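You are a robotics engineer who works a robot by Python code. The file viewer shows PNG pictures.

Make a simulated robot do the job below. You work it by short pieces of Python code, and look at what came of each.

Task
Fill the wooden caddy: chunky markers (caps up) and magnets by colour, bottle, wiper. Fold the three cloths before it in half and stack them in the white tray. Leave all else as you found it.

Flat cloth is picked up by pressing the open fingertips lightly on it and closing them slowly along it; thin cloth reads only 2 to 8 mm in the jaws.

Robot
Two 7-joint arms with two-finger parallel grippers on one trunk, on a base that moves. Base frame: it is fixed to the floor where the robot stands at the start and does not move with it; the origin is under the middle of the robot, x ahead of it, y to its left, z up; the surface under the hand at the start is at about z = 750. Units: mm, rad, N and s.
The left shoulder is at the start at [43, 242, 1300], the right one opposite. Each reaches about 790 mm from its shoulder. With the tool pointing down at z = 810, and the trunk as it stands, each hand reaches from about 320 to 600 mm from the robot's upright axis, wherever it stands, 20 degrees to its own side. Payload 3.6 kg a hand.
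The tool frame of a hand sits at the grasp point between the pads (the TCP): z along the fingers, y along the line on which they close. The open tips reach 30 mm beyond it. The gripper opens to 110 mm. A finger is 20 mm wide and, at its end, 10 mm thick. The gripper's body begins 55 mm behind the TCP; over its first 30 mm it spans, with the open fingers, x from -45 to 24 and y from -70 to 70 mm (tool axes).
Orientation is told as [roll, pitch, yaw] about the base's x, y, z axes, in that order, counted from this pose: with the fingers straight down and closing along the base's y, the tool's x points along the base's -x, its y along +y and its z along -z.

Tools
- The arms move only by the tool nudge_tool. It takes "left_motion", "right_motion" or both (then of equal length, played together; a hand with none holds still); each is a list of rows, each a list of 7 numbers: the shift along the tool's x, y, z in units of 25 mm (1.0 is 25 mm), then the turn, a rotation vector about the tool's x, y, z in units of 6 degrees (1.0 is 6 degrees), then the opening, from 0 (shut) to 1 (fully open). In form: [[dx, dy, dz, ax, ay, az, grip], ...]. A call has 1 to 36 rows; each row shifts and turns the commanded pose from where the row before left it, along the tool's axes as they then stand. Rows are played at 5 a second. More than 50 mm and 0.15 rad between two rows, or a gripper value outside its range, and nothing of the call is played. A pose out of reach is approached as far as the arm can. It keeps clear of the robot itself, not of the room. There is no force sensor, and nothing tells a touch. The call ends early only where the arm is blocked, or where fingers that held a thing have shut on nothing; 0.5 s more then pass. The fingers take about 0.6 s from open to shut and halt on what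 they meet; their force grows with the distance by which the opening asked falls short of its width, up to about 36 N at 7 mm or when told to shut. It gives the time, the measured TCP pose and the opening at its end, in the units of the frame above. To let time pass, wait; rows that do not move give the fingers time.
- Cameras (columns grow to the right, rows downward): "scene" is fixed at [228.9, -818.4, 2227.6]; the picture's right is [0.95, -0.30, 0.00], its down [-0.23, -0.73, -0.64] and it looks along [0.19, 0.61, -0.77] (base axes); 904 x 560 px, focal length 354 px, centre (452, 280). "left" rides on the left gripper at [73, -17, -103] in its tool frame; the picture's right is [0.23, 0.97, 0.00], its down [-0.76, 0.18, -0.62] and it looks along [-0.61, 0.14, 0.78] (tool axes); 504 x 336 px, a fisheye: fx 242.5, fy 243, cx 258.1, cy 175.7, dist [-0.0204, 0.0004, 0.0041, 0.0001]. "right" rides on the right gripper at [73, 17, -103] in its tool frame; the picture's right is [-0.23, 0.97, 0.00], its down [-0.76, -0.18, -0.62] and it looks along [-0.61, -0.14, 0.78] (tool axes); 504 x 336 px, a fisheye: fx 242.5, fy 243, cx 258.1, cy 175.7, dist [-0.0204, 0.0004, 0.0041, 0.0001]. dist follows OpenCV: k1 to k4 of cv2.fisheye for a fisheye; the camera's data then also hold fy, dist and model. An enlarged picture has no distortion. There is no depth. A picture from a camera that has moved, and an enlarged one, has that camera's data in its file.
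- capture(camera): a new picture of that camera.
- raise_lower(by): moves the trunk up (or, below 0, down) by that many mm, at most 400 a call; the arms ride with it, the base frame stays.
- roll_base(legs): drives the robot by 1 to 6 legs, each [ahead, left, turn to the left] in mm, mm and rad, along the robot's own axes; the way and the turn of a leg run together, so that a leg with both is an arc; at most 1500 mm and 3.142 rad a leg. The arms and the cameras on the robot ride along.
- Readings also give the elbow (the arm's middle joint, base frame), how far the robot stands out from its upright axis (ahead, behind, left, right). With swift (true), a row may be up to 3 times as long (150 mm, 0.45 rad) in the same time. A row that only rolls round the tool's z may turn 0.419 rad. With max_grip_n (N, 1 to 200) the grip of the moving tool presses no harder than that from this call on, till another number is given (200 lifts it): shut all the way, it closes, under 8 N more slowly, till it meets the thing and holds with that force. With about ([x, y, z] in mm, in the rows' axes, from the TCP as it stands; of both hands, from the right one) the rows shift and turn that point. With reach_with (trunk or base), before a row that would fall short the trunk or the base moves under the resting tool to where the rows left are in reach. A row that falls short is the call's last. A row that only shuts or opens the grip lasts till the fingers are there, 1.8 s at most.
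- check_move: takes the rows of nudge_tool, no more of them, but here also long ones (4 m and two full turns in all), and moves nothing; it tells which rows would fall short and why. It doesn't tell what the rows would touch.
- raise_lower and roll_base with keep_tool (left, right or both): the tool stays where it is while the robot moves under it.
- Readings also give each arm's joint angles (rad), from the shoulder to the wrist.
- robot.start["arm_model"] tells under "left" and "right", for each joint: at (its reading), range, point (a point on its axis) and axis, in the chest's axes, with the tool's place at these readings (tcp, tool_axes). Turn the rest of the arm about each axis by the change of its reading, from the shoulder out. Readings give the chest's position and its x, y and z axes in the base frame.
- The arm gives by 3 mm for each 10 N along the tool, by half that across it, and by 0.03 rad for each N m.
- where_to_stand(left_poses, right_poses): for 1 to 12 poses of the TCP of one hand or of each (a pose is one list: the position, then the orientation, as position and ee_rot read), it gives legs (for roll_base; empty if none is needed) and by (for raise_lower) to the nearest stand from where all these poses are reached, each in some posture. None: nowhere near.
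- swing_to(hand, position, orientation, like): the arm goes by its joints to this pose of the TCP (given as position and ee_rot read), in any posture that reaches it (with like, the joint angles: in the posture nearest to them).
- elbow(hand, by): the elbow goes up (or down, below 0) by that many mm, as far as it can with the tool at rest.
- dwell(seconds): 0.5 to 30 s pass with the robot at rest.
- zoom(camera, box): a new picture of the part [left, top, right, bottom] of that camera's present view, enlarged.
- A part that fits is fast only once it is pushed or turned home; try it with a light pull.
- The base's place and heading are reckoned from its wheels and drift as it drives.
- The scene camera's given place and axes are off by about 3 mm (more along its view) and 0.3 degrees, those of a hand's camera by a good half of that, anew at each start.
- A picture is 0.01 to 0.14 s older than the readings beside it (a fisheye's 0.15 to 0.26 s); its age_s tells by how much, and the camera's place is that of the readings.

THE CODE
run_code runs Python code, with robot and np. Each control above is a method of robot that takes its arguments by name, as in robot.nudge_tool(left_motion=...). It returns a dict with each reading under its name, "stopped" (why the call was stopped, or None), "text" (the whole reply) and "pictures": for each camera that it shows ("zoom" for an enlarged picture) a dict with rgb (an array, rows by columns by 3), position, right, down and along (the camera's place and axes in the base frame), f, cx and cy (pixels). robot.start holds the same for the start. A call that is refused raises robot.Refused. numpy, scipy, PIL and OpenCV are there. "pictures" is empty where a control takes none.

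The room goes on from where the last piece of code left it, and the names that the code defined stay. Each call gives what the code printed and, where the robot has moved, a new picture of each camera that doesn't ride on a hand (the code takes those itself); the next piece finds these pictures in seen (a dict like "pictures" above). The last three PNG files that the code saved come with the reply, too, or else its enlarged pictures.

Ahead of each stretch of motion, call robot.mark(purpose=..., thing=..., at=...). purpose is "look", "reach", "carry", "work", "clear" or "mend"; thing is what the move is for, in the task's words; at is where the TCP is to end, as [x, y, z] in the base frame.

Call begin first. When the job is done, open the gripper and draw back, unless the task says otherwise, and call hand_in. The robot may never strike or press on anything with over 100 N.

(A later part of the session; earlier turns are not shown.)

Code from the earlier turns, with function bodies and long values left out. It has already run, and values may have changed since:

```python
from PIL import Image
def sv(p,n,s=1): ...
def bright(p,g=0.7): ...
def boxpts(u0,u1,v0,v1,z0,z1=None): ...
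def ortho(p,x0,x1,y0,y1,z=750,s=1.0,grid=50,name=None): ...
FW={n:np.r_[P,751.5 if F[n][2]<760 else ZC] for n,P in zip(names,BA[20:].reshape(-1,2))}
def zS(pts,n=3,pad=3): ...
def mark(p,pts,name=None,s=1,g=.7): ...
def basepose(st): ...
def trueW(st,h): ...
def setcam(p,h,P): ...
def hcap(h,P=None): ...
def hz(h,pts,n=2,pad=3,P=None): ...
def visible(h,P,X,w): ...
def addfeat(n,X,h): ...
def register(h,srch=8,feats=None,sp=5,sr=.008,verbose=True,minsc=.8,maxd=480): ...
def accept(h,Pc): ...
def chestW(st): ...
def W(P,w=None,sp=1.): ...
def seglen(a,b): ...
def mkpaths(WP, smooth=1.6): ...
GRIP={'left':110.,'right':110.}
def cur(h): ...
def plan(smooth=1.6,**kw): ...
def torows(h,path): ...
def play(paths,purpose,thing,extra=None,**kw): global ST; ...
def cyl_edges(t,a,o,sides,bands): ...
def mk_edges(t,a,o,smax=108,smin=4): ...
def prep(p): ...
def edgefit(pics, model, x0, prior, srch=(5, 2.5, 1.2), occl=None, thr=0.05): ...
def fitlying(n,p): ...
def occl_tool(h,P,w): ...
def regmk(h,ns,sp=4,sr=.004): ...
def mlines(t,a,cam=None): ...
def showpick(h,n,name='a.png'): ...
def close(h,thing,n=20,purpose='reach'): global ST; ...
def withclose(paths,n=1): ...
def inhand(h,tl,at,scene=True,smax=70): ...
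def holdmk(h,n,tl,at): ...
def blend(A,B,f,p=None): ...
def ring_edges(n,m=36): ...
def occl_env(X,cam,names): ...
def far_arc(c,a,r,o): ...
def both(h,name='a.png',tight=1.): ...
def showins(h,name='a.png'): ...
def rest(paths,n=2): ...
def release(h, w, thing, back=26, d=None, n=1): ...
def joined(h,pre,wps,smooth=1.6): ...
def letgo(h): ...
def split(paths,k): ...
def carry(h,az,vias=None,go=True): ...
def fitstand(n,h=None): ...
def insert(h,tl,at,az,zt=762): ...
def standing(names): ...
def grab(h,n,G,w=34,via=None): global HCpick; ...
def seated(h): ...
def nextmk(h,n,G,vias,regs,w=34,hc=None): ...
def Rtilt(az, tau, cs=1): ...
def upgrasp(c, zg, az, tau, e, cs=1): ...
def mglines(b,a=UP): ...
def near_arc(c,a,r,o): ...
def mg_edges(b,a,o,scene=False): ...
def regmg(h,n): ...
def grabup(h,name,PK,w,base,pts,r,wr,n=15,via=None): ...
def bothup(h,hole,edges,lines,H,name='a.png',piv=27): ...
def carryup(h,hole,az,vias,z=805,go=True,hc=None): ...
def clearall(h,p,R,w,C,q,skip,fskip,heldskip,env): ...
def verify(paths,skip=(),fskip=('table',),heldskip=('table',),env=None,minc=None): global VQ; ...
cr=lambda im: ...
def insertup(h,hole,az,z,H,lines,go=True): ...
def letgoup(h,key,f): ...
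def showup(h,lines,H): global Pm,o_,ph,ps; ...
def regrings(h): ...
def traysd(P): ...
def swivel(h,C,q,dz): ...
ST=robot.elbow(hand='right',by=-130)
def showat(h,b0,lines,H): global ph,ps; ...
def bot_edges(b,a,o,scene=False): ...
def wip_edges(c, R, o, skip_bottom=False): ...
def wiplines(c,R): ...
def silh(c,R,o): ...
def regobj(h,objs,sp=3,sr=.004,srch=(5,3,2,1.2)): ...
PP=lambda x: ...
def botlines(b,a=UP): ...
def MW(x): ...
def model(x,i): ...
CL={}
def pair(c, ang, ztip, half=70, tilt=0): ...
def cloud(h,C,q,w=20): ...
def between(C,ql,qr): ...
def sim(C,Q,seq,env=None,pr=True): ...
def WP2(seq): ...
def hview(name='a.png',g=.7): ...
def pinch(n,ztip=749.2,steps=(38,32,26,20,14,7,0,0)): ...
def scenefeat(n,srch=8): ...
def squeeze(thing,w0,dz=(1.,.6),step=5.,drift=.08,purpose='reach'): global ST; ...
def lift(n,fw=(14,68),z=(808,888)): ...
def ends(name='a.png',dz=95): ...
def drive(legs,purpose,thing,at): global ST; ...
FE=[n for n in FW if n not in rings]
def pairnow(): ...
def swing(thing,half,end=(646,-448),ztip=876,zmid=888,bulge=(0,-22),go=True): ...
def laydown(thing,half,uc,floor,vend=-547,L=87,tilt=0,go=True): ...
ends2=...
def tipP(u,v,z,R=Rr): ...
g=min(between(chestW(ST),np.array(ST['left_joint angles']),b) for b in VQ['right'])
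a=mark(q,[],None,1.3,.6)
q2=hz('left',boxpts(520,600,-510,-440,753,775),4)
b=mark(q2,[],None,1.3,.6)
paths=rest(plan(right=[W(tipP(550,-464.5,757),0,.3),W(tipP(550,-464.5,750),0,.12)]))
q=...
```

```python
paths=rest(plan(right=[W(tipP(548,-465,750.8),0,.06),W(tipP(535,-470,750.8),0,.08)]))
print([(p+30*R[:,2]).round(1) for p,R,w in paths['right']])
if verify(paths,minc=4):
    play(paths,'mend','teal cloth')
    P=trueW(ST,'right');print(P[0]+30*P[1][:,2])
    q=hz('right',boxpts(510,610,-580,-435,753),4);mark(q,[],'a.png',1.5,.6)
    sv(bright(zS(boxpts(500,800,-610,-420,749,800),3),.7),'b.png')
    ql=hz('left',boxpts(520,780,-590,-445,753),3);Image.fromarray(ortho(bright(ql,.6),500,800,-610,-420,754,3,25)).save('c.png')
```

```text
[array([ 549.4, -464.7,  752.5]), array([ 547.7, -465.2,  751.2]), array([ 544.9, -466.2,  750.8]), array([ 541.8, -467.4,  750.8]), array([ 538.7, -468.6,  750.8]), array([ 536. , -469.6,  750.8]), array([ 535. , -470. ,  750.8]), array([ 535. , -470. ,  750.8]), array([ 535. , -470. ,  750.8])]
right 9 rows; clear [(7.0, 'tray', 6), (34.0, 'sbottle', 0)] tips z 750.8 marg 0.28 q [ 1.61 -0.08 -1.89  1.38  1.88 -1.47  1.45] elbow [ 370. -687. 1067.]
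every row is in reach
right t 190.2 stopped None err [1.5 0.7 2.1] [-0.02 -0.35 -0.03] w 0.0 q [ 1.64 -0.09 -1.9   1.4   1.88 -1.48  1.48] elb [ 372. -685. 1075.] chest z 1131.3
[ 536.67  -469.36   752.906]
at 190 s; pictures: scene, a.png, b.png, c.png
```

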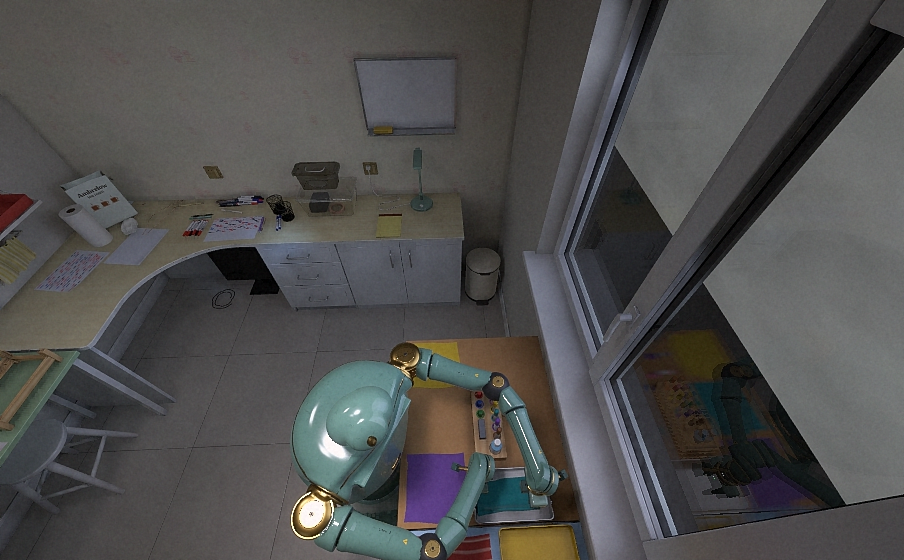

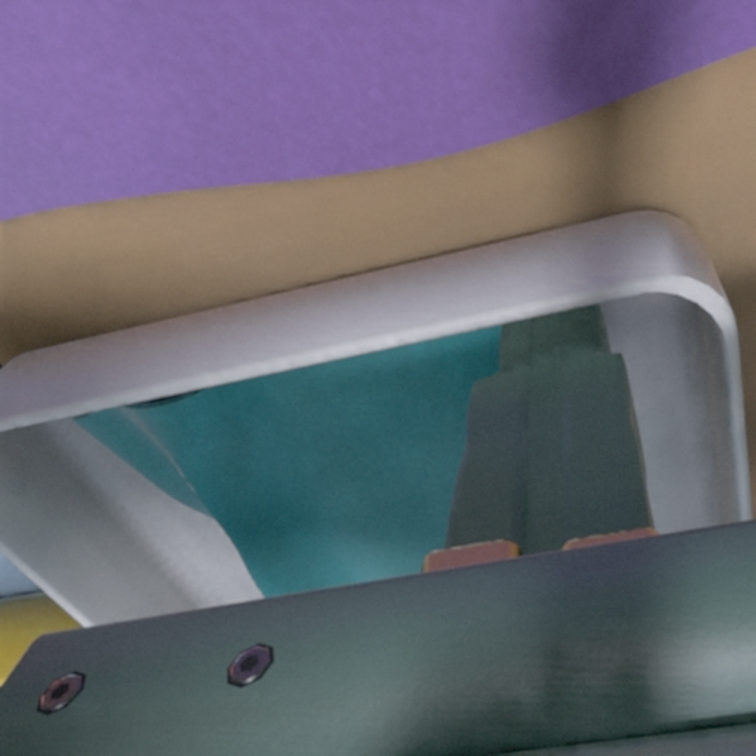

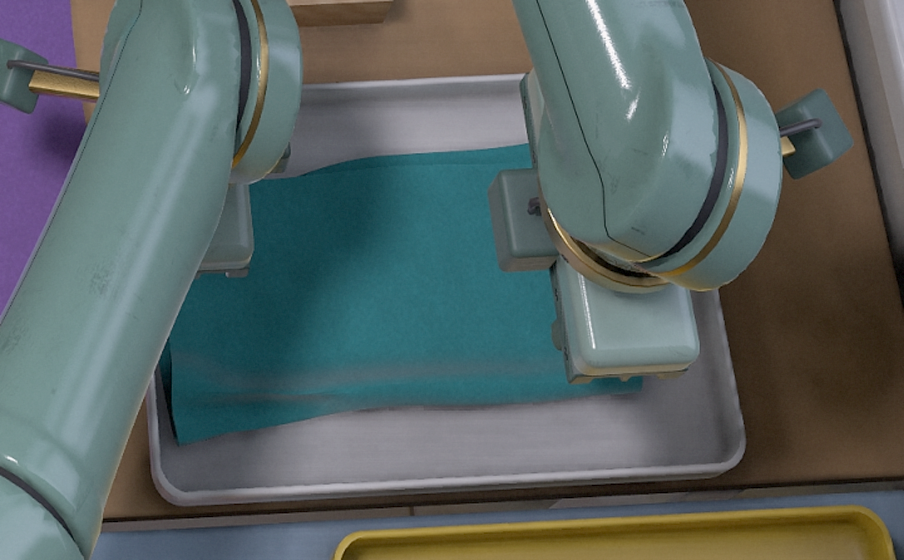

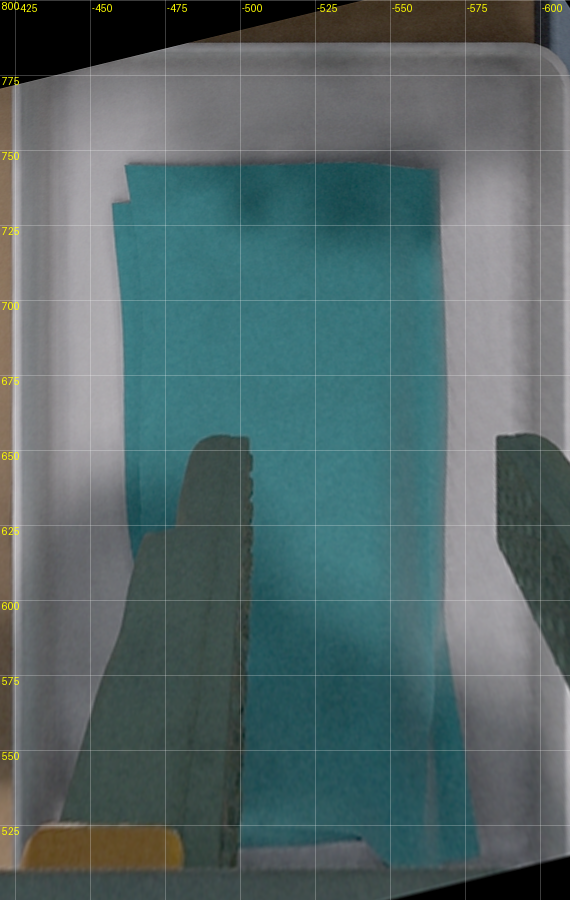

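```python
paths=rest(plan(right=[W(tipP(538,-469.5,764),0,.2),W(tipP(541,-478,790),22,.4),W(tipP(544,-505,842),44,.6)]))
if verify(paths,minc=4):
    play(paths,'clear','teal cloth')
    Pc=register('right',feats=FE)
    if Pc is not None: accept('right',Pc)
    q=hz('right',boxpts(510,660,-590,-440,753),4);mark(q,[],'a.png',1.5,.6)
    Image.fromarray(ortho(bright(q,.6),505,660,-600,-440,753,5,10)).save('b.png')
    qs=zS(boxpts(255,505,-600,-350,749),3);Image.fromarray(ortho(bright(qs,.7),255,505,-600,-350,750,3.4,25)).save('c.png')
```

```text
right 9 rows; clear [(8.9, 'tray', 0)] tips z 755.5 marg 0.32 q [ 1.8   0.03 -1.81  1.49  2.09 -1.59  1.45] elbow [ 363. -721. 1128.]
every row is in reach
right t 192.1 stopped None err [-0.9 -0.8 -4.4] [0.03 0.28 0.09] w 44.1 q [ 1.81  0.03 -1.82  1.51  2.08 -1.6   1.47] elb [ 364. -720. 1131.] chest z 1131.2
right reg [('p1', 1.0, 0.6), ('p2', 1.0, 0.8), ('c4', 0.93, 0.6), ('s2', 0.87, 0.3), ('s3', 0.83, 2.1), ('k1', 0.93, 0.9)] 
  true-told [ 2.2 -0.3 -4.9] [ 1.35  0.56 -0.46] sd [0.7 0.6 0.5] [0.23 0.35 0.14] true [ 543.9 -505.1  867.9]
at 192 s; pictures: scene, a.png, b.png, c.png
```

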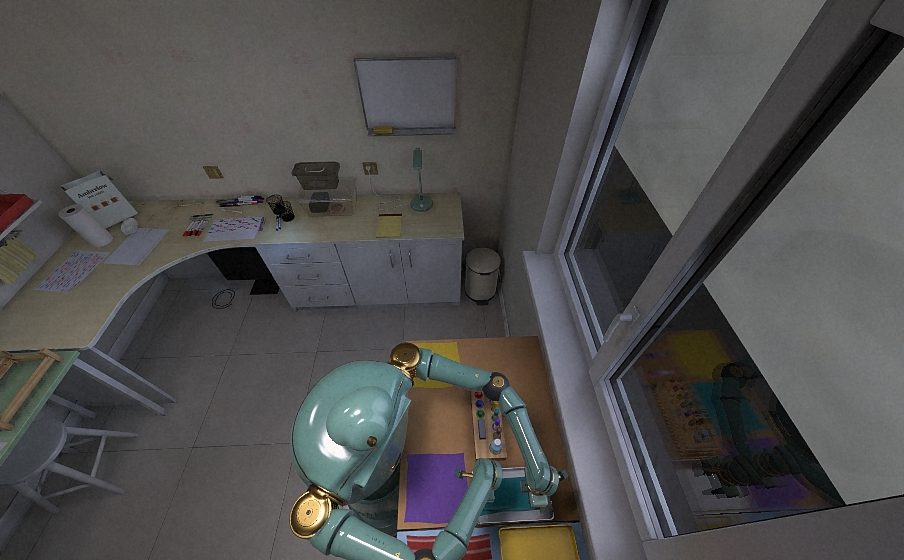

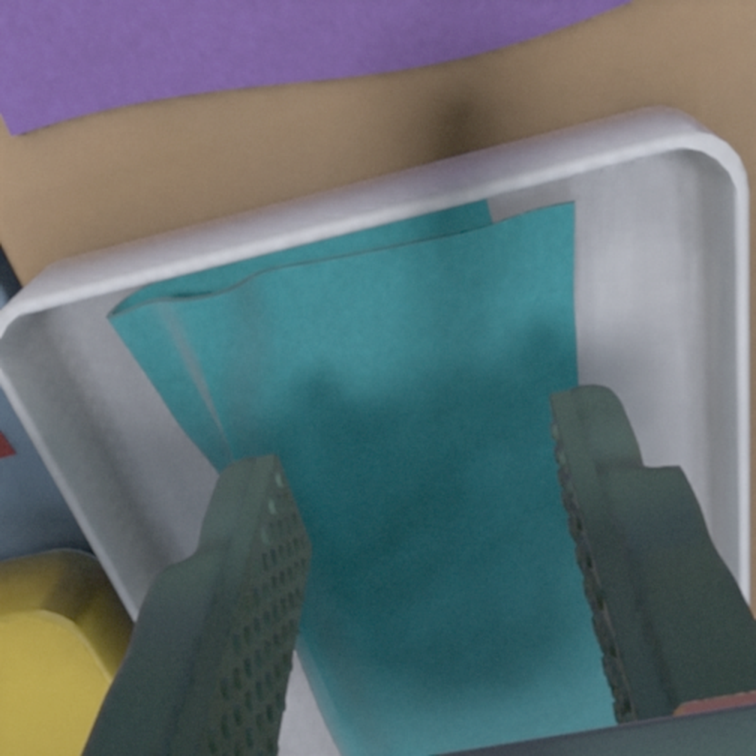

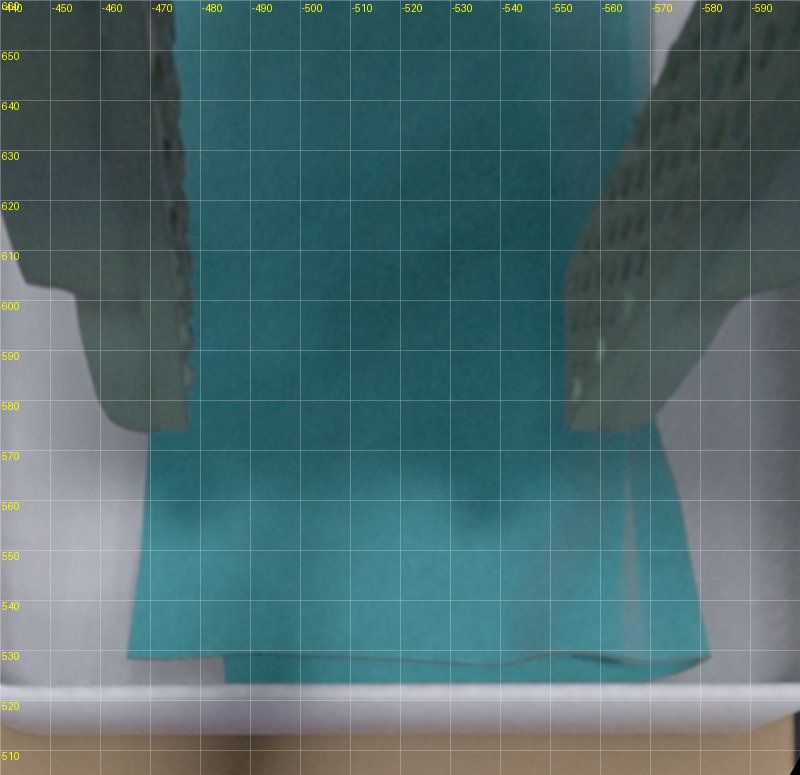

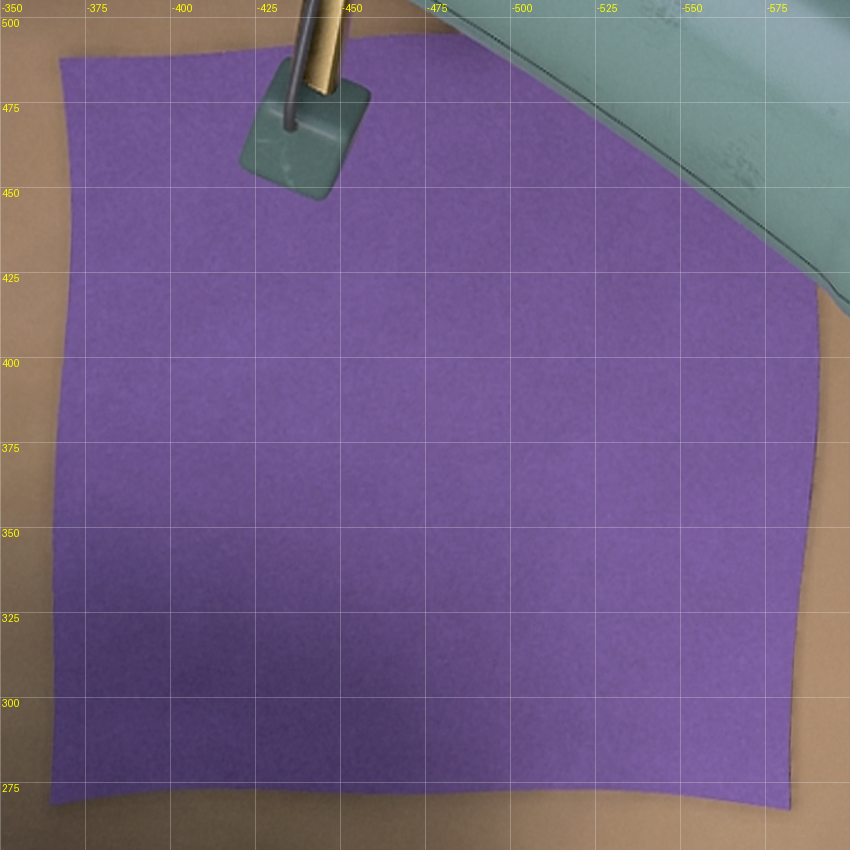

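```python
print(cur('left')[0],cur('right')[0],basepose(ST))
HP=76
cP=np.array([380.,-475.6]);aP=-0.3
C=chestW(ST);Q={h:np.array(ST[h+'_joint angles']) for h in('left','right')}
seq=[('a',pair([560,-515],-68,858,HP)),('b',pair([490,-505],-42,850,HP)),('c',pair([420,-486],-15,830,HP)),('d',pair([385,-477],-2,800,HP)),('pinch',pair(cP,aP,747,HP)),
('l1',pair(cP+[14,0],aP,808,HP)),('l2',pair(cP+[68,0],aP,888,HP)),('s1',pair([500,-490],-25,900,HP)),('s2',pair([560,-500],-55,900,HP)),('s3',pair([638,-448],-90,878,HP)),('ld',pair([638,-547],-90,765,HP))]
sim(C,Q,seq);
```

```text
[ 697.233 -529.379  892.   ] [ 543.856 -505.056  867.909] [ 104.256 -338.36   -26.943]
a | l m0.72 [ 1.8  0.4 -1.7  1.6  2.1 -1.7 -0.6] (79.8, 'sbottle') ez1117 | r m0.50 [ 1.8  0.2 -1.8  1.8  2.1 -1.6  1.2] (77.3, 'tray') ez1134 | gap 52.0
b | l m0.54 [ 1.8  0.5 -1.8  2.   2.  -1.6  0.1] (59.3, 'caddy') ez1136 | r m0.49 [ 1.8  0.4 -1.7  2.   2.  -1.7  0.9] (86.6, 'tray') ez1118 | gap 52.0
c | l m0.20 [ 1.9  0.5 -2.   2.3  1.8 -1.5  0.9] (75.1, 'tray') ez1143 | r m0.35 [ 1.7  0.4 -1.7  2.2  1.9 -1.7  0.5] (103.1, 'tray') ez1092 | gap 51.9
d | l m0.12 [ 1.8  0.3 -2.   2.4  1.7 -1.5  1.4] (110.2, 'tray') ez1121 | r m0.32 [ 1.6  0.4 -1.8  2.2  1.8 -1.7  0.3] (111.9, 'tray') ez1063 | gap 51.9
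pinch | l m0.15 [ 1.6  0.3 -2.1  2.3  1.5 -1.5  1.4] (82.0, 'table') ez1074 | r m0.34 [ 1.4  0.4 -1.8  2.1  1.6 -1.7  0.2] (82.0, 'table') ez1024 | gap 51.9
l1 | l m0.12 [ 1.8  0.4 -2.   2.4  1.7 -1.5  1.4] (105.7, 'tray') ez1129 | r m0.35 [ 1.6  0.4 -1.7  2.2  1.8 -1.8  0.3] (102.9, 'tray') ez1069 | gap 51.9
l2 | l m0.11 [ 2.   0.5 -1.9  2.4  2.  -1.5  1.1] (111.2, 'caddy') ez1193 | r m0.38 [ 1.8  0.4 -1.6  2.   2.1 -1.8  0.2] (116.2, 'tray') ez1127 | gap 51.9
s1 | l m0.20 [ 2.   0.6 -1.8  2.1  2.1 -1.6  0.4] (65.0, 'sbottle') ez1173 | r m0.54 [ 1.9  0.3 -1.7  1.9  2.2 -1.8  0.5] (121.2, 'tray') ez1150 | gap 52.0
s2 | l m0.50 [ 1.8  0.6 -1.7  1.7  2.2 -1.8 -0.3] (58.8, 'sbottle') ez1143 | r m0.63 [ 1.9  0.2 -1.8  1.8  2.2 -1.7  0.9] (119.0, 'tray') ez1168 | gap 52.0
s3 | l m0.70 [ 1.7  0.5 -1.5  1.3  2.1 -1.9 -1.2] (27.8, 'sill') ez1104 | r m0.24 [ 1.9 -0.2 -1.8  1.3  2.3 -1.6  1.4] (56.4, 'sbottle') ez1163 | gap 52.0
ld | l m0.47 [ 1.5  0.1 -1.5  0.7  1.9 -1.7 -1.5] (28.7, 'tray') ez1044 | r m0.28 [ 1.7  0.  -1.9  1.3  2.  -1.4  1.2] (28.7, 'tray') ez1091 | gap 46.4
at 192 s; pictures: none, as the robot has not moved
```

```python
OP=56
seq=[(pair([565,-515],-68,860,HP),50,.8),(pair([490,-505],-42,850,HP),OP,.9),(pair([420,-486],-15,828,HP),OP,.9),(pair([385,-477],-2,798,HP),OP,.7),(pair(cP,aP,772,HP),OP,.45)]
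paths=rest(plan(smooth=2.2,**WP2(seq)))
ok=verify(paths);g=min(between(chestW(ST),a,b) for a,b in zip(VQ['left'],VQ['right']));print(ok,g)
if ok and g>15:
    play(paths,'reach','purple cloth')
    for h in('left','right'):
        Pc=register(h,feats=FE,srch=10)
        if Pc is not None: accept(h,Pc)
    hview('a.png')
    sv(bright(zS(boxpts(500,800,-610,-420,749,800),3),.7),'b.png')
```

```text
left 20 rows; clear [(38.2, 'sill', 0)] tips z 772.0 marg 0.14 q [ 1.72  0.31 -2.09  2.36  1.57 -1.48  1.46] elbow [ 599. -240. 1095.]
right 20 rows; clear [] tips z 772.0 marg 0.33 q [ 1.5   0.44 -1.79  2.16  1.7  -1.73  0.27] elbow [ 280. -819. 1042.]
every row is in reach
True 47.8
left t 196.3 stopped None err [ 1.1  1.5 -1. ] [ 0.04  0.03 -0.29] w 56.7 q [ 1.71  0.32 -2.09  2.37  1.56 -1.49  1.45] elb [ 599. -236. 1093.] chest z 1130.2
right t 196.3 stopped None err [-0.6  0.4  0. ] [-0.14  0.04 -0.21] w 56.1 q [ 1.55  0.42 -1.83  2.18  1.71 -1.73  0.32] elb [ 287. -817. 1052.] chest z 1130.2
left reg [('p1', 0.99, 0.5), ('p3', 0.99, 0.2), ('s2', 0.84, 0.4)] 
  true-told [-0.8 -2.7 -0.2] [-0.31 -0.15  0.46] sd [0.8 0.4 0.5] [0.38 0.34 0.13] true [ 381.2 -396.8  799.3]
right reg [('p2', 1.0, 0.0), ('p4', 1.0, 0.1)] 
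  true-told [-0.4  1.2 -4.4] [ 1.36  0.62 -0.55] sd [1.  0.5 0.5] [0.46 0.45 0.16] true [ 376.4 -549.7  802.5]
at 196 s; pictures: scene, a.png, b.png
```

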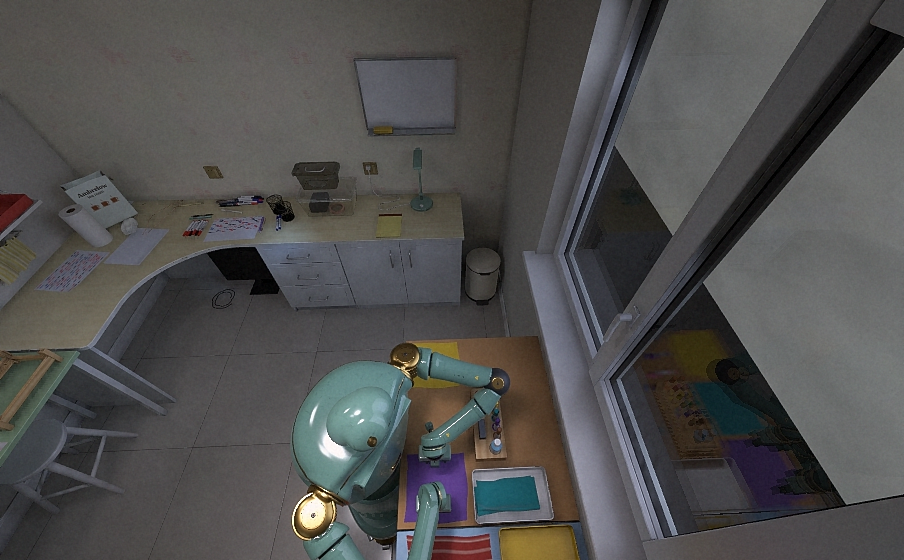

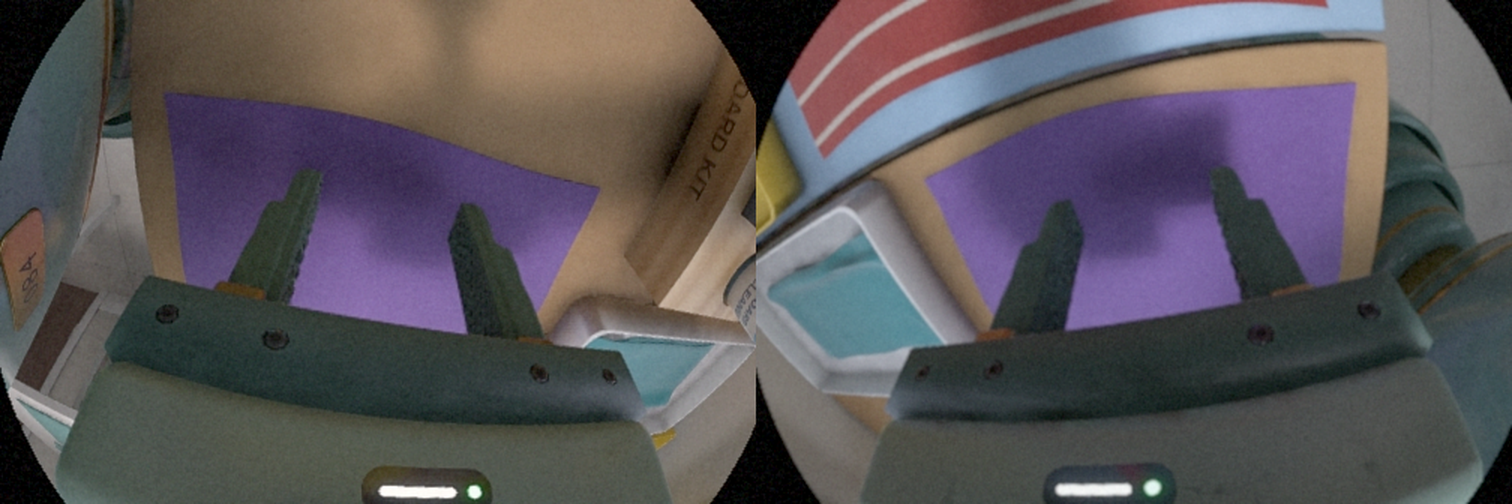

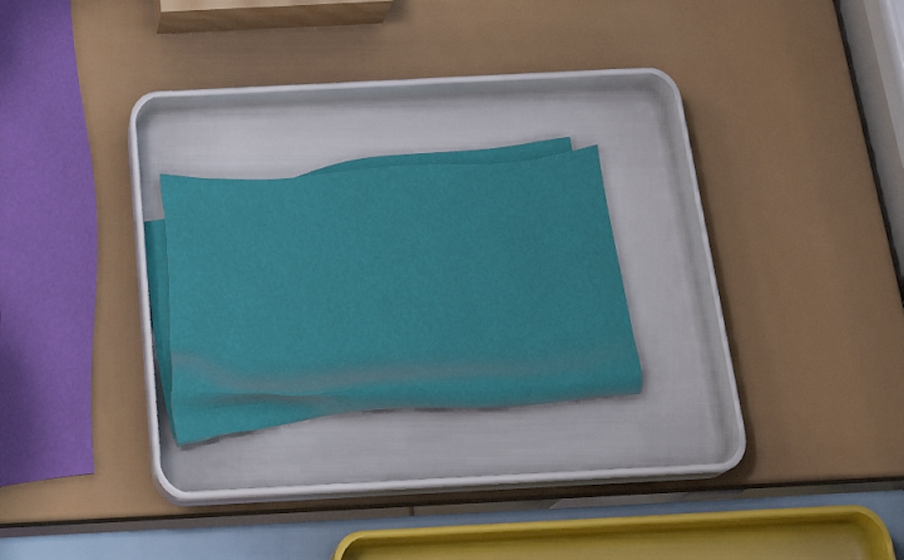

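```python
seq=[(pair(cP,aP,756,HP),OP,.3),(pair(cP,aP,746.2,HP),OP,.14)]
paths=rest(plan(**WP2(seq)))
if verify(paths):
    play(paths,'reach','purple cloth')
    for h in('left','right'):
        P=trueW(ST,h);print(h,(P[0]+30*P[1][:,2]).round(1),P[1][:,1].round(4))
    ends2('a.png')
```

```text
left 7 rows; clear [] tips z 746.2 marg 0.16 q [ 1.65  0.31 -2.12  2.31  1.49 -1.47  1.44] elbow [ 596. -238. 1072.]
right 7 rows; clear [] tips z 746.2 marg 0.35 q [ 1.46  0.43 -1.83  2.12  1.62 -1.68  0.24] elbow [ 278. -815. 1028.]
every row is in reach
left t 197.8 stopped None err [-0.8 -0.   3.8] [-0.03 -0.33 -0.01] w 54.3 q [ 1.66  0.31 -2.12  2.32  1.5  -1.48  1.44] elb [ 597. -238. 1077.] chest z 1130.6
right t 197.8 stopped None err [ 0.  -0.3  3.3] [0.16 0.22 0.09] w 56.1 q [ 1.49  0.42 -1.84  2.13  1.64 -1.7   0.26] elb [ 282. -815. 1036.] chest z 1130.6
left [ 379.8 -399.6  750. ] [ 1.    -0.005  0.006]
right [ 379.5 -551.8  749.5] [-1.     0.004  0.004]
at 198 s; pictures: scene, a.png
```

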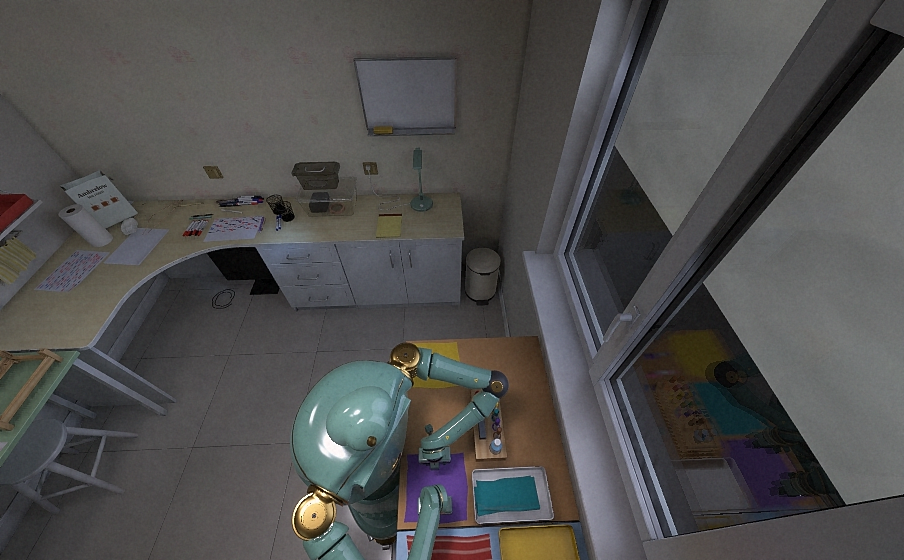

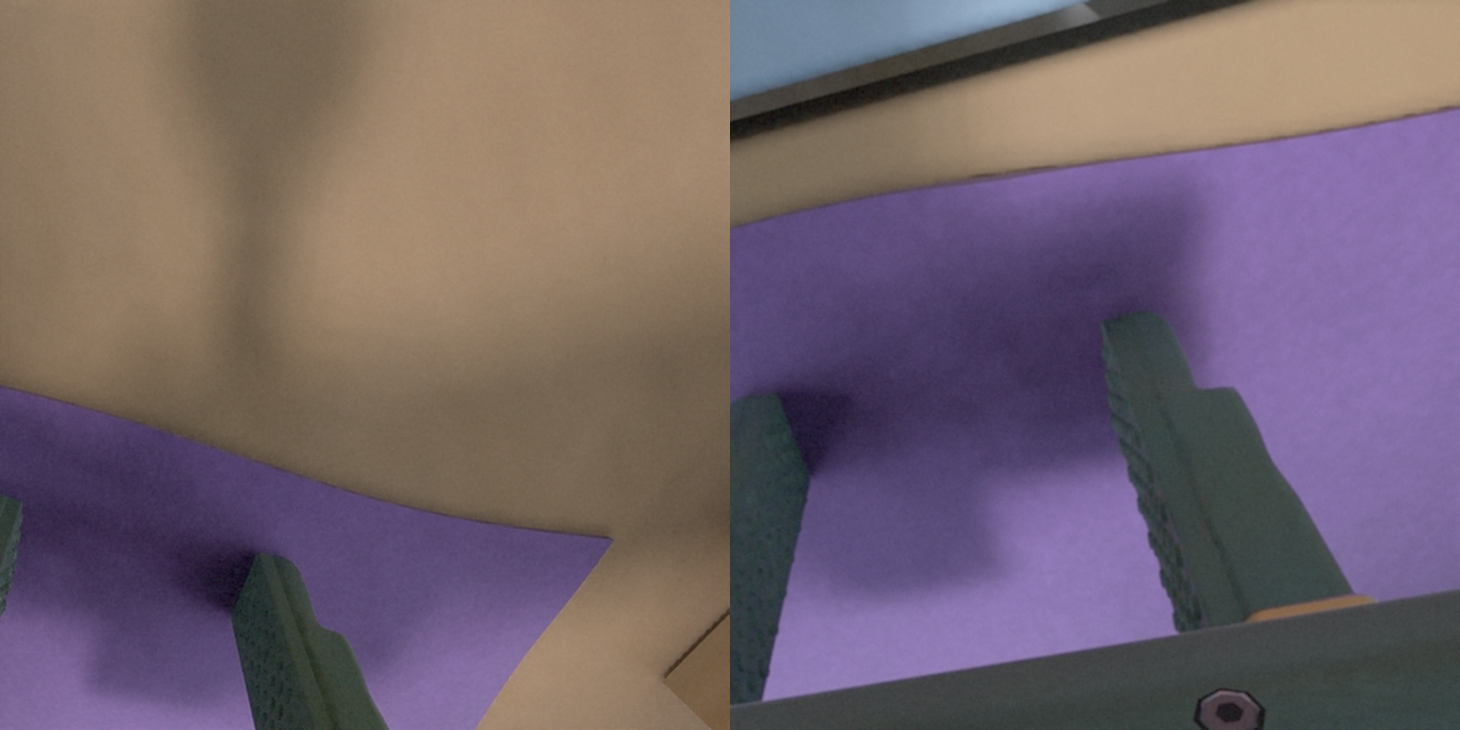

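```python
def squeeze2(thing,w0,tilt,dz=(.7,.5),step=5.,drift=.08):
    global ST
    R={}
    for h in('left','right'):
        rows=[[0,0,d/25,tilt[h]/6/len(dz),0,0,w0/110] for d in dz]+[[0,0,drift/25,0,0,0,float(w)/110] for w in np.arange(w0-step,2,-step)]+[[0,0,drift/25,0,0,0,0.],[0,0,0,0,0,0,0.],[0,0,0,0,0,0,0.]]
        R[h]=rows
    robot.mark(purpose='reach',thing=thing,at=list(map(float,ST['left_position'])))
    t0=ST['time_s'];ST=robot.nudge_tool(left_motion=R['left'],right_motion=R['right']);GRIP.update(left=0.,right=0.)
    print(len(rows),'rows',round(ST['time_s']-t0,1),'s',ST['stopped'],[(ST[h+'_gripper_width'],trueW(ST,h)[0].round(1)) for h in('left','right')])
squeeze2('purple cloth',OP,dict(left=-.3,right=-.2))
hview('a.png')
ims=[]
for h in('left','right'):
    v0,v1=(-440,-350) if h=='left' else (-600,-510)
    q=hz(h,boxpts(285,475,v0,v1,749),3);ims.append(ortho(bright(q,.7),265,495,v0,v1,750,4,10))
Image.fromarray(np.hstack(ims)).save('b.png')
qs=zS(boxpts(255,505,-600,-350,749),3);Image.fromarray(ortho(bright(qs,.7),255,505,-600,-350,750,3.4,25)).save('c.png')
```

```text
15 rows 8.1 s None [(6.6, array([ 379.7, -399.9,  780. ])), (7.2, array([ 377.7, -550.7,  779.7]))]
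at 206 s; pictures: scene, a.png, b.png, c.png
```

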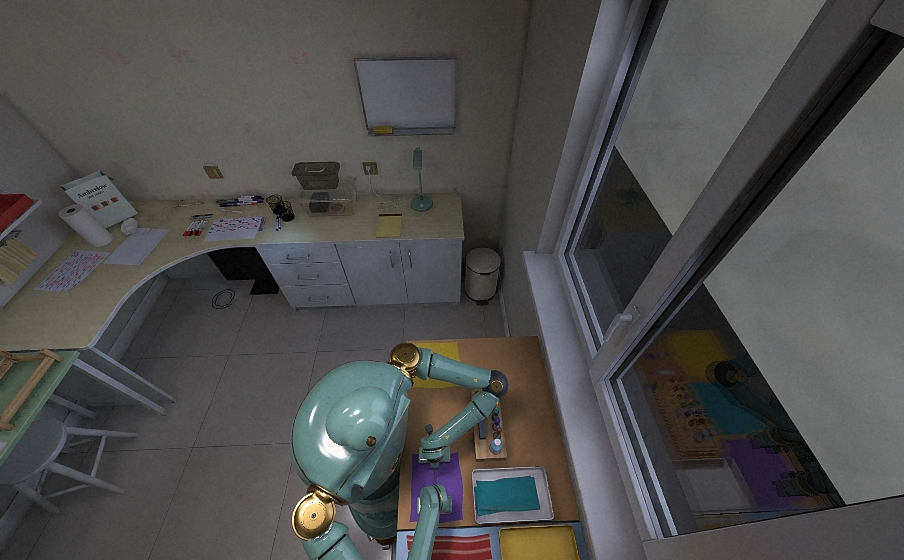

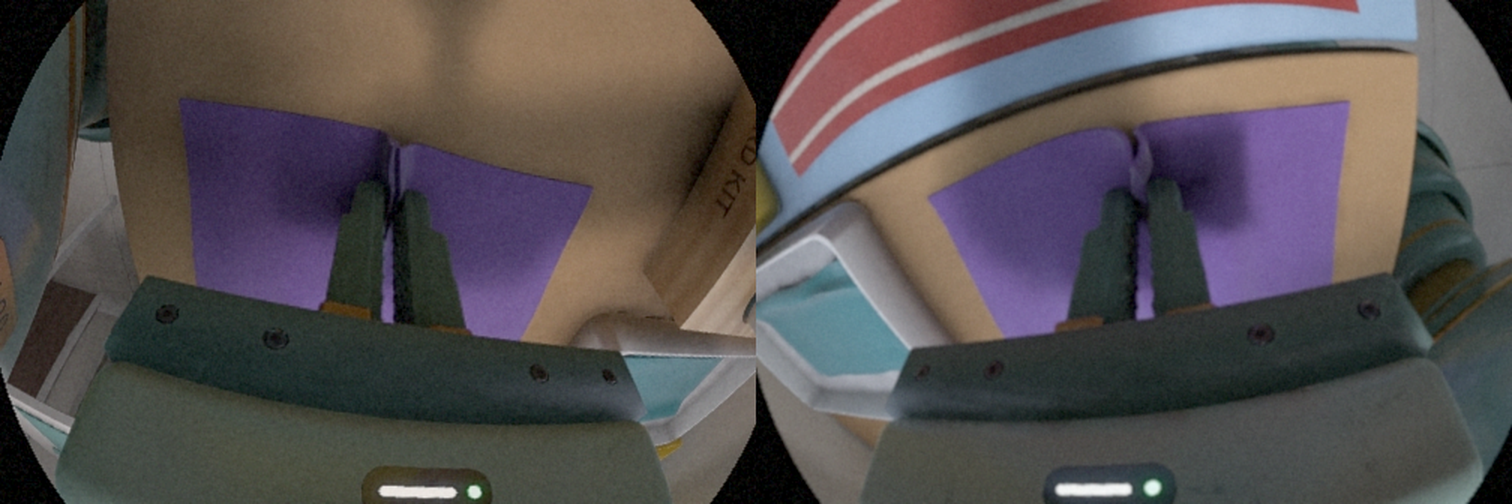

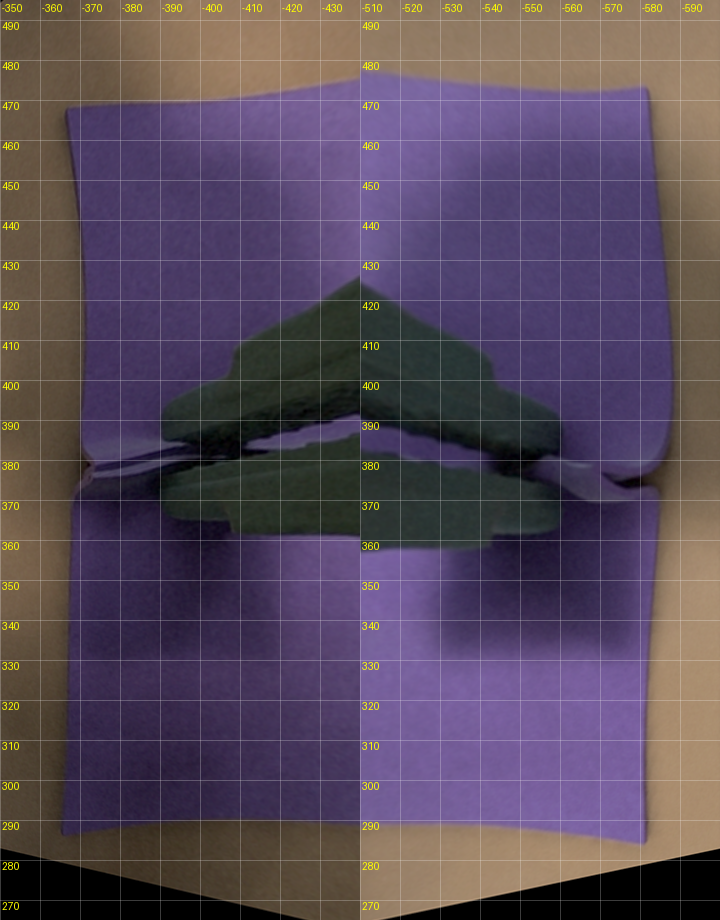

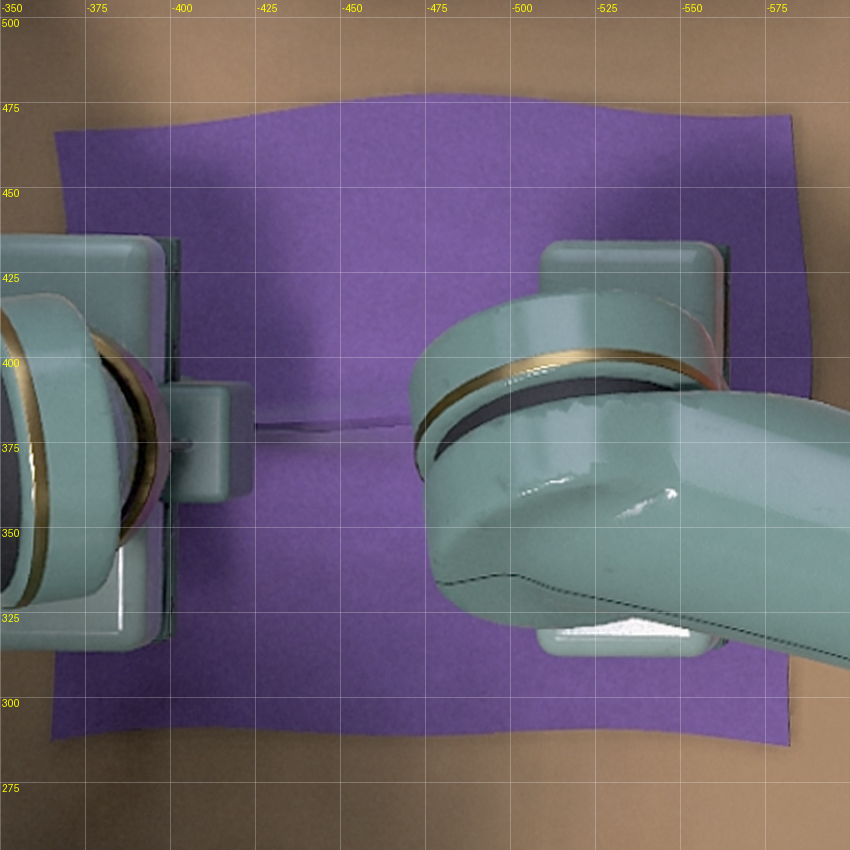

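```python
ims=[]
for h in('left','right'):
    v0,v1=(-400,-362) if h=='left' else (-592,-552)
    q=hz(h,boxpts(360,400,v0,v1,749,775),4);ims.append(mark(q,[],None,1.45,.55))
Image.fromarray(np.hstack(ims)).save('a.png')
```

```text
at 206 s; pictures: a.png
```

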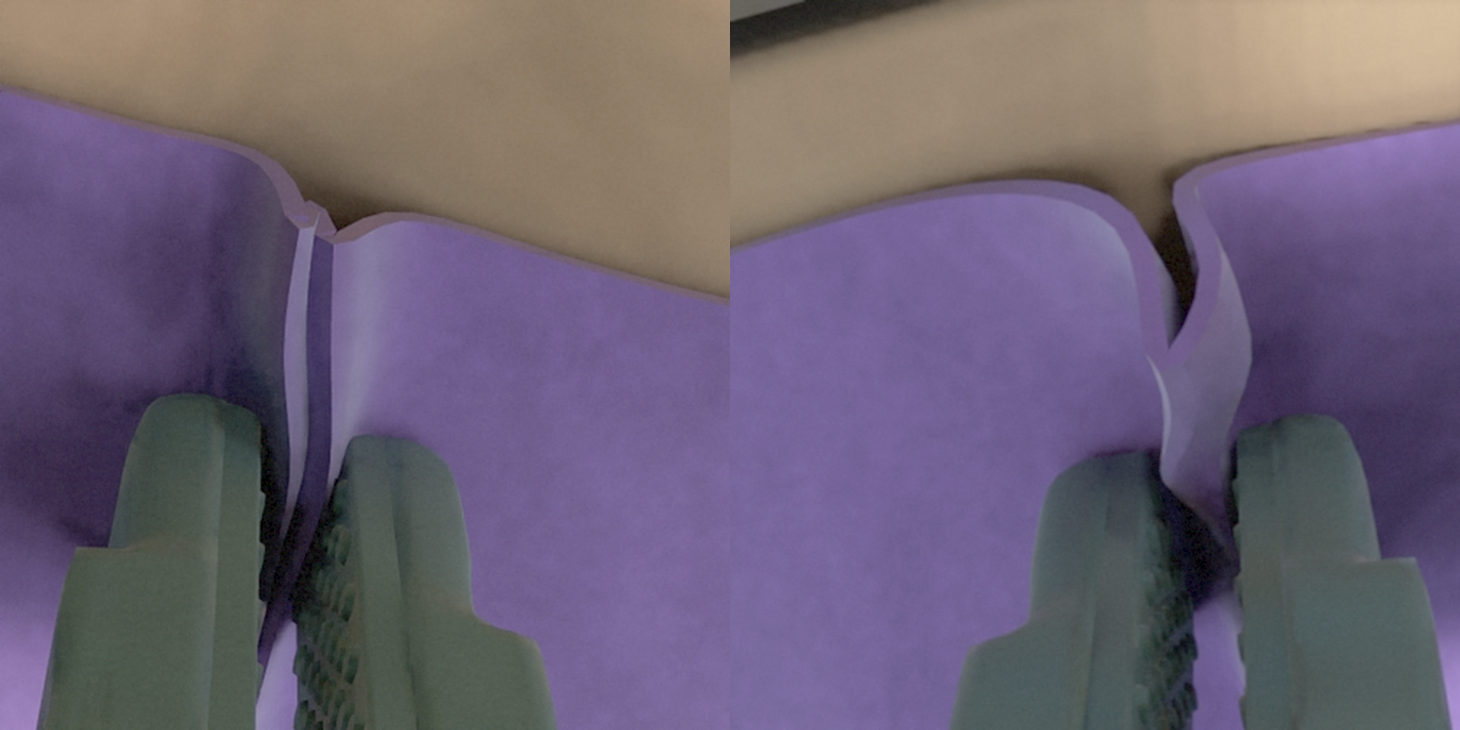

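```python
for n in('p1','p2','p3','p4'):
    FW.pop(n,None)
    if n in FE: FE.remove(n)
CL['purple']=(np.r_[cP,751.5],aP)
lift('purple',fw=(12,62),z=(808,893))
hview('a.png');ends('b.png')
```

```text
left 11 rows; clear [] tips z 754.0 marg 0.1 q [ 2.05  0.52 -1.89  2.38  2.04 -1.51  1.16] elbow [ 600. -173. 1197.]
right 11 rows; clear [] tips z 753.7 marg 0.35 q [ 1.81  0.36 -1.66  2.02  2.14 -1.79  0.18] elbow [ 306. -807. 1137.]
every row is in reach
left t 208.8 stopped None err [ 1.1 -0.1 -6. ] [ 0.63 -0.12  0.06] w 3.3 q [ 2.05  0.52 -1.92  2.38  2.04 -1.51  1.15] elb [ 601. -175. 1196.] chest z 1130.6
right t 208.8 stopped None err [ 1.5 -0.8 -5.4] [ 0.12 -0.29 -0.11] w 2.4 q [ 1.81  0.36 -1.66  2.03  2.13 -1.81  0.19] elb [ 308. -807. 1136.] chest z 1130.6
at 209 s; pictures: scene, a.png, b.png
```

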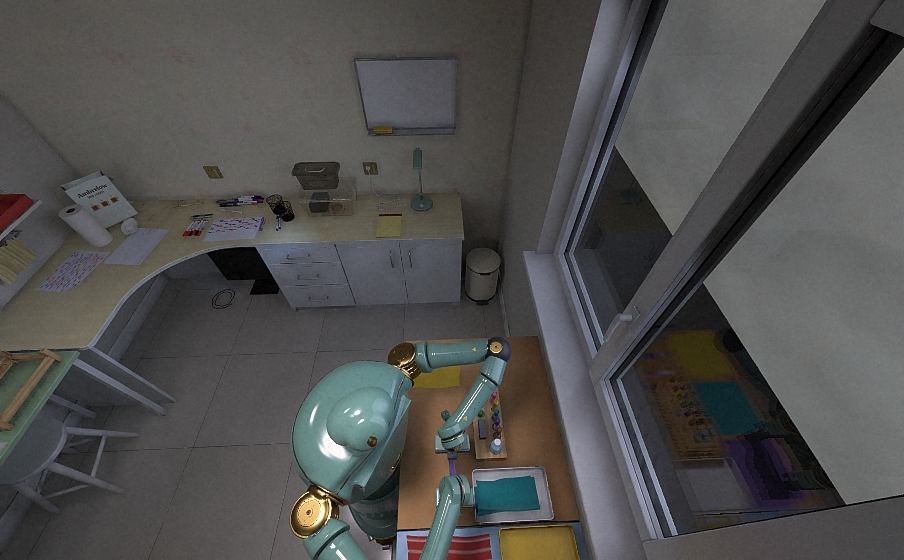

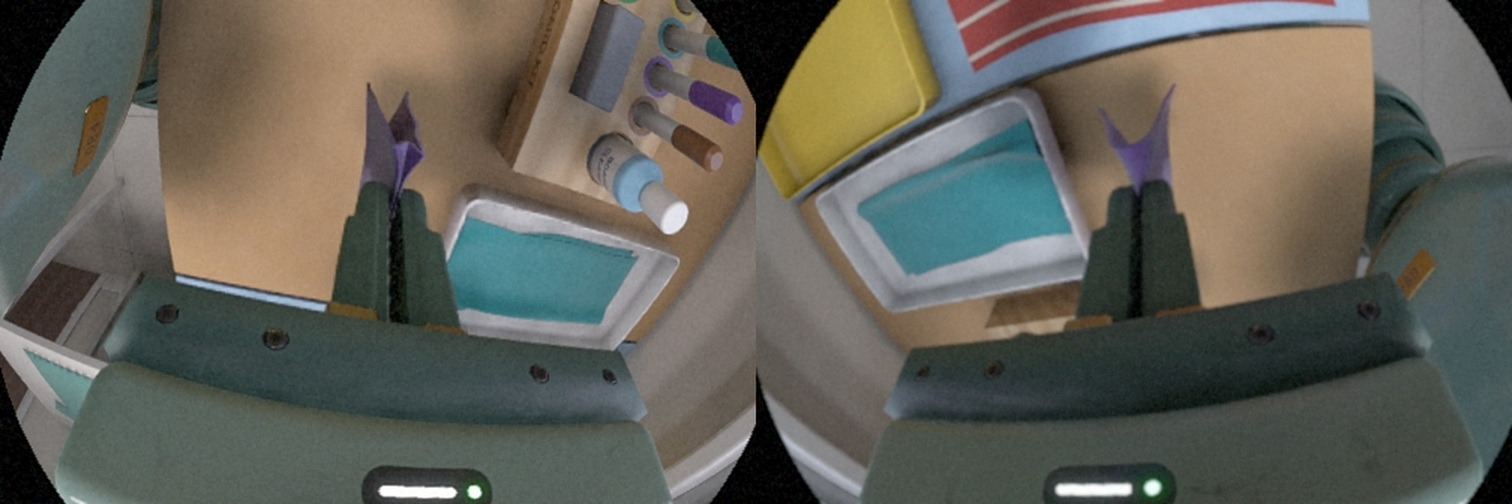

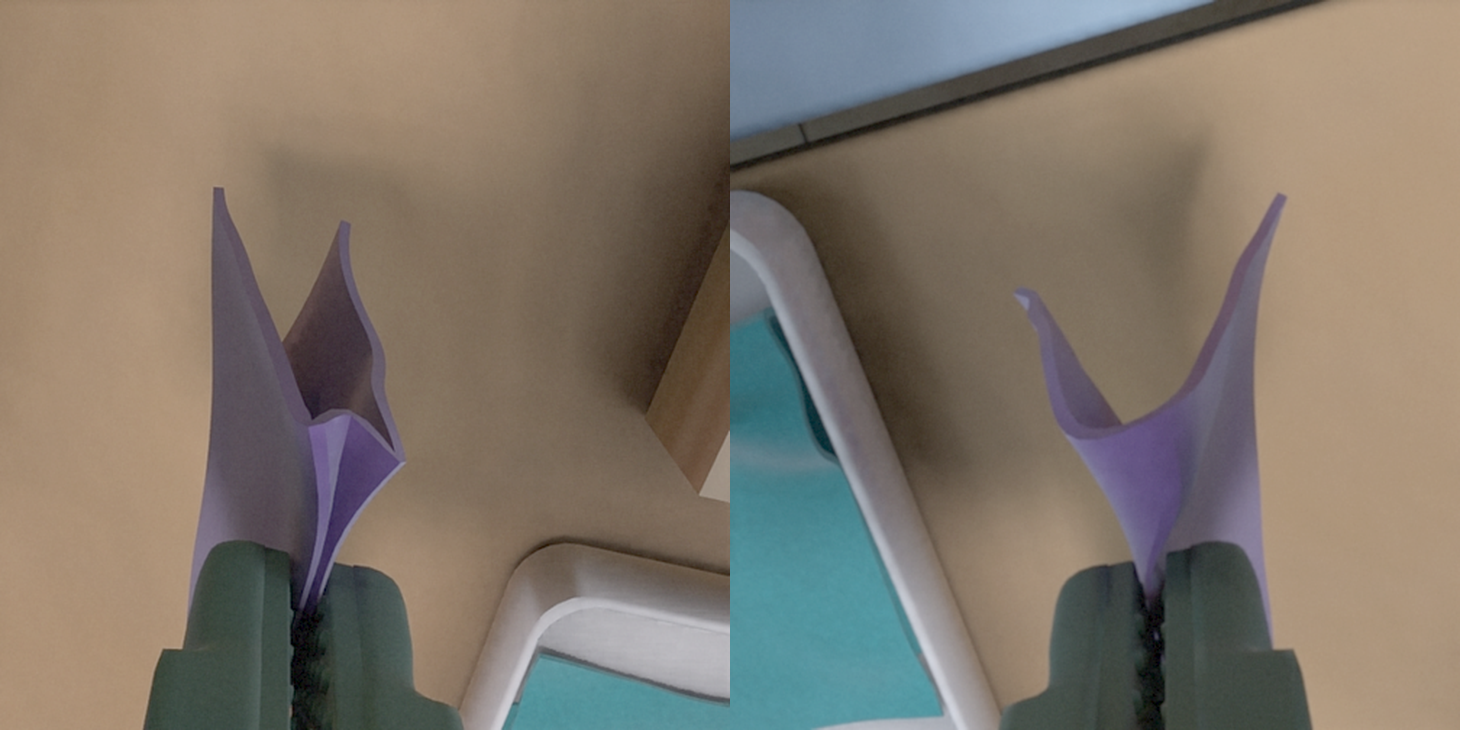

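```python
c,an,hf=pairnow();print(c,an,hf)
ok=swing('purple cloth',hf,end=(638,-450),ztip=882,zmid=902,bulge=(-8,-36))
if ok:
    for h in('left','right'):
        Pc=register(h,feats=FE,srch=10)
    hview('a.png');ends('b.png')
```

```text
[ 441.979 -476.128  917.303] -0.5616848085545315 75.78027512873977
left 27 rows; clear [(12.6, 'held:tray', 26), (12.9, 'held:caddy', 6), (30.8, 'held:sbottle', 10), (31.2, 'sill', 26)] tips z 882.0 marg 0.15 q [ 1.69  0.51 -1.51  1.34  2.11 -1.91 -1.23] elbow [ 608. -181. 1104.]
right 27 rows; clear [(11.6, 'held:tray', 22)] tips z 882.0 marg 0.25 q [ 1.92 -0.15 -1.83  1.34  2.26 -1.59  1.44] elbow [ 380. -666. 1164.]
every row is in reach
gap 49.1
left t 215.5 stopped None err [-0.3  0.4 -0.2] [-0.02  0.13  0.13] w 3.3 q [ 1.69  0.52 -1.51  1.35  2.12 -1.92 -1.23] elb [ 609. -178. 1104.] chest z 1130.6
right t 215.5 stopped None err [ 0.1  0.6 -0.9] [-0.35  0.09 -0.  ] w 2.4 q [ 1.97 -0.17 -1.88  1.34  2.29 -1.56  1.43] elb [ 379. -658. 1178.] chest z 1130.6
left reg [('k2', 0.96, 0.0)] 
  true-told [-2.2 -4.1 -0.1] [-0.34 -0.13  0.45] sd [1.1 1.2 5. ] [0.45 0.45 0.46] true [ 712.1 -451.1  911.9]
right reg [('c4', 0.86, 2.4), ('s2', 0.9, 0.9), ('s3', 0.83, 1.0), ('k1', 0.94, 0.6)] 
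  true-told [ 3.6  0.6 -5. ] [ 1.51  0.51 -0.18] sd [1.1 1.1 1.2] [0.47 0.46 0.26] true [ 566.3 -450.   910.5]
at 216 s; pictures: scene, a.png, b.png
```

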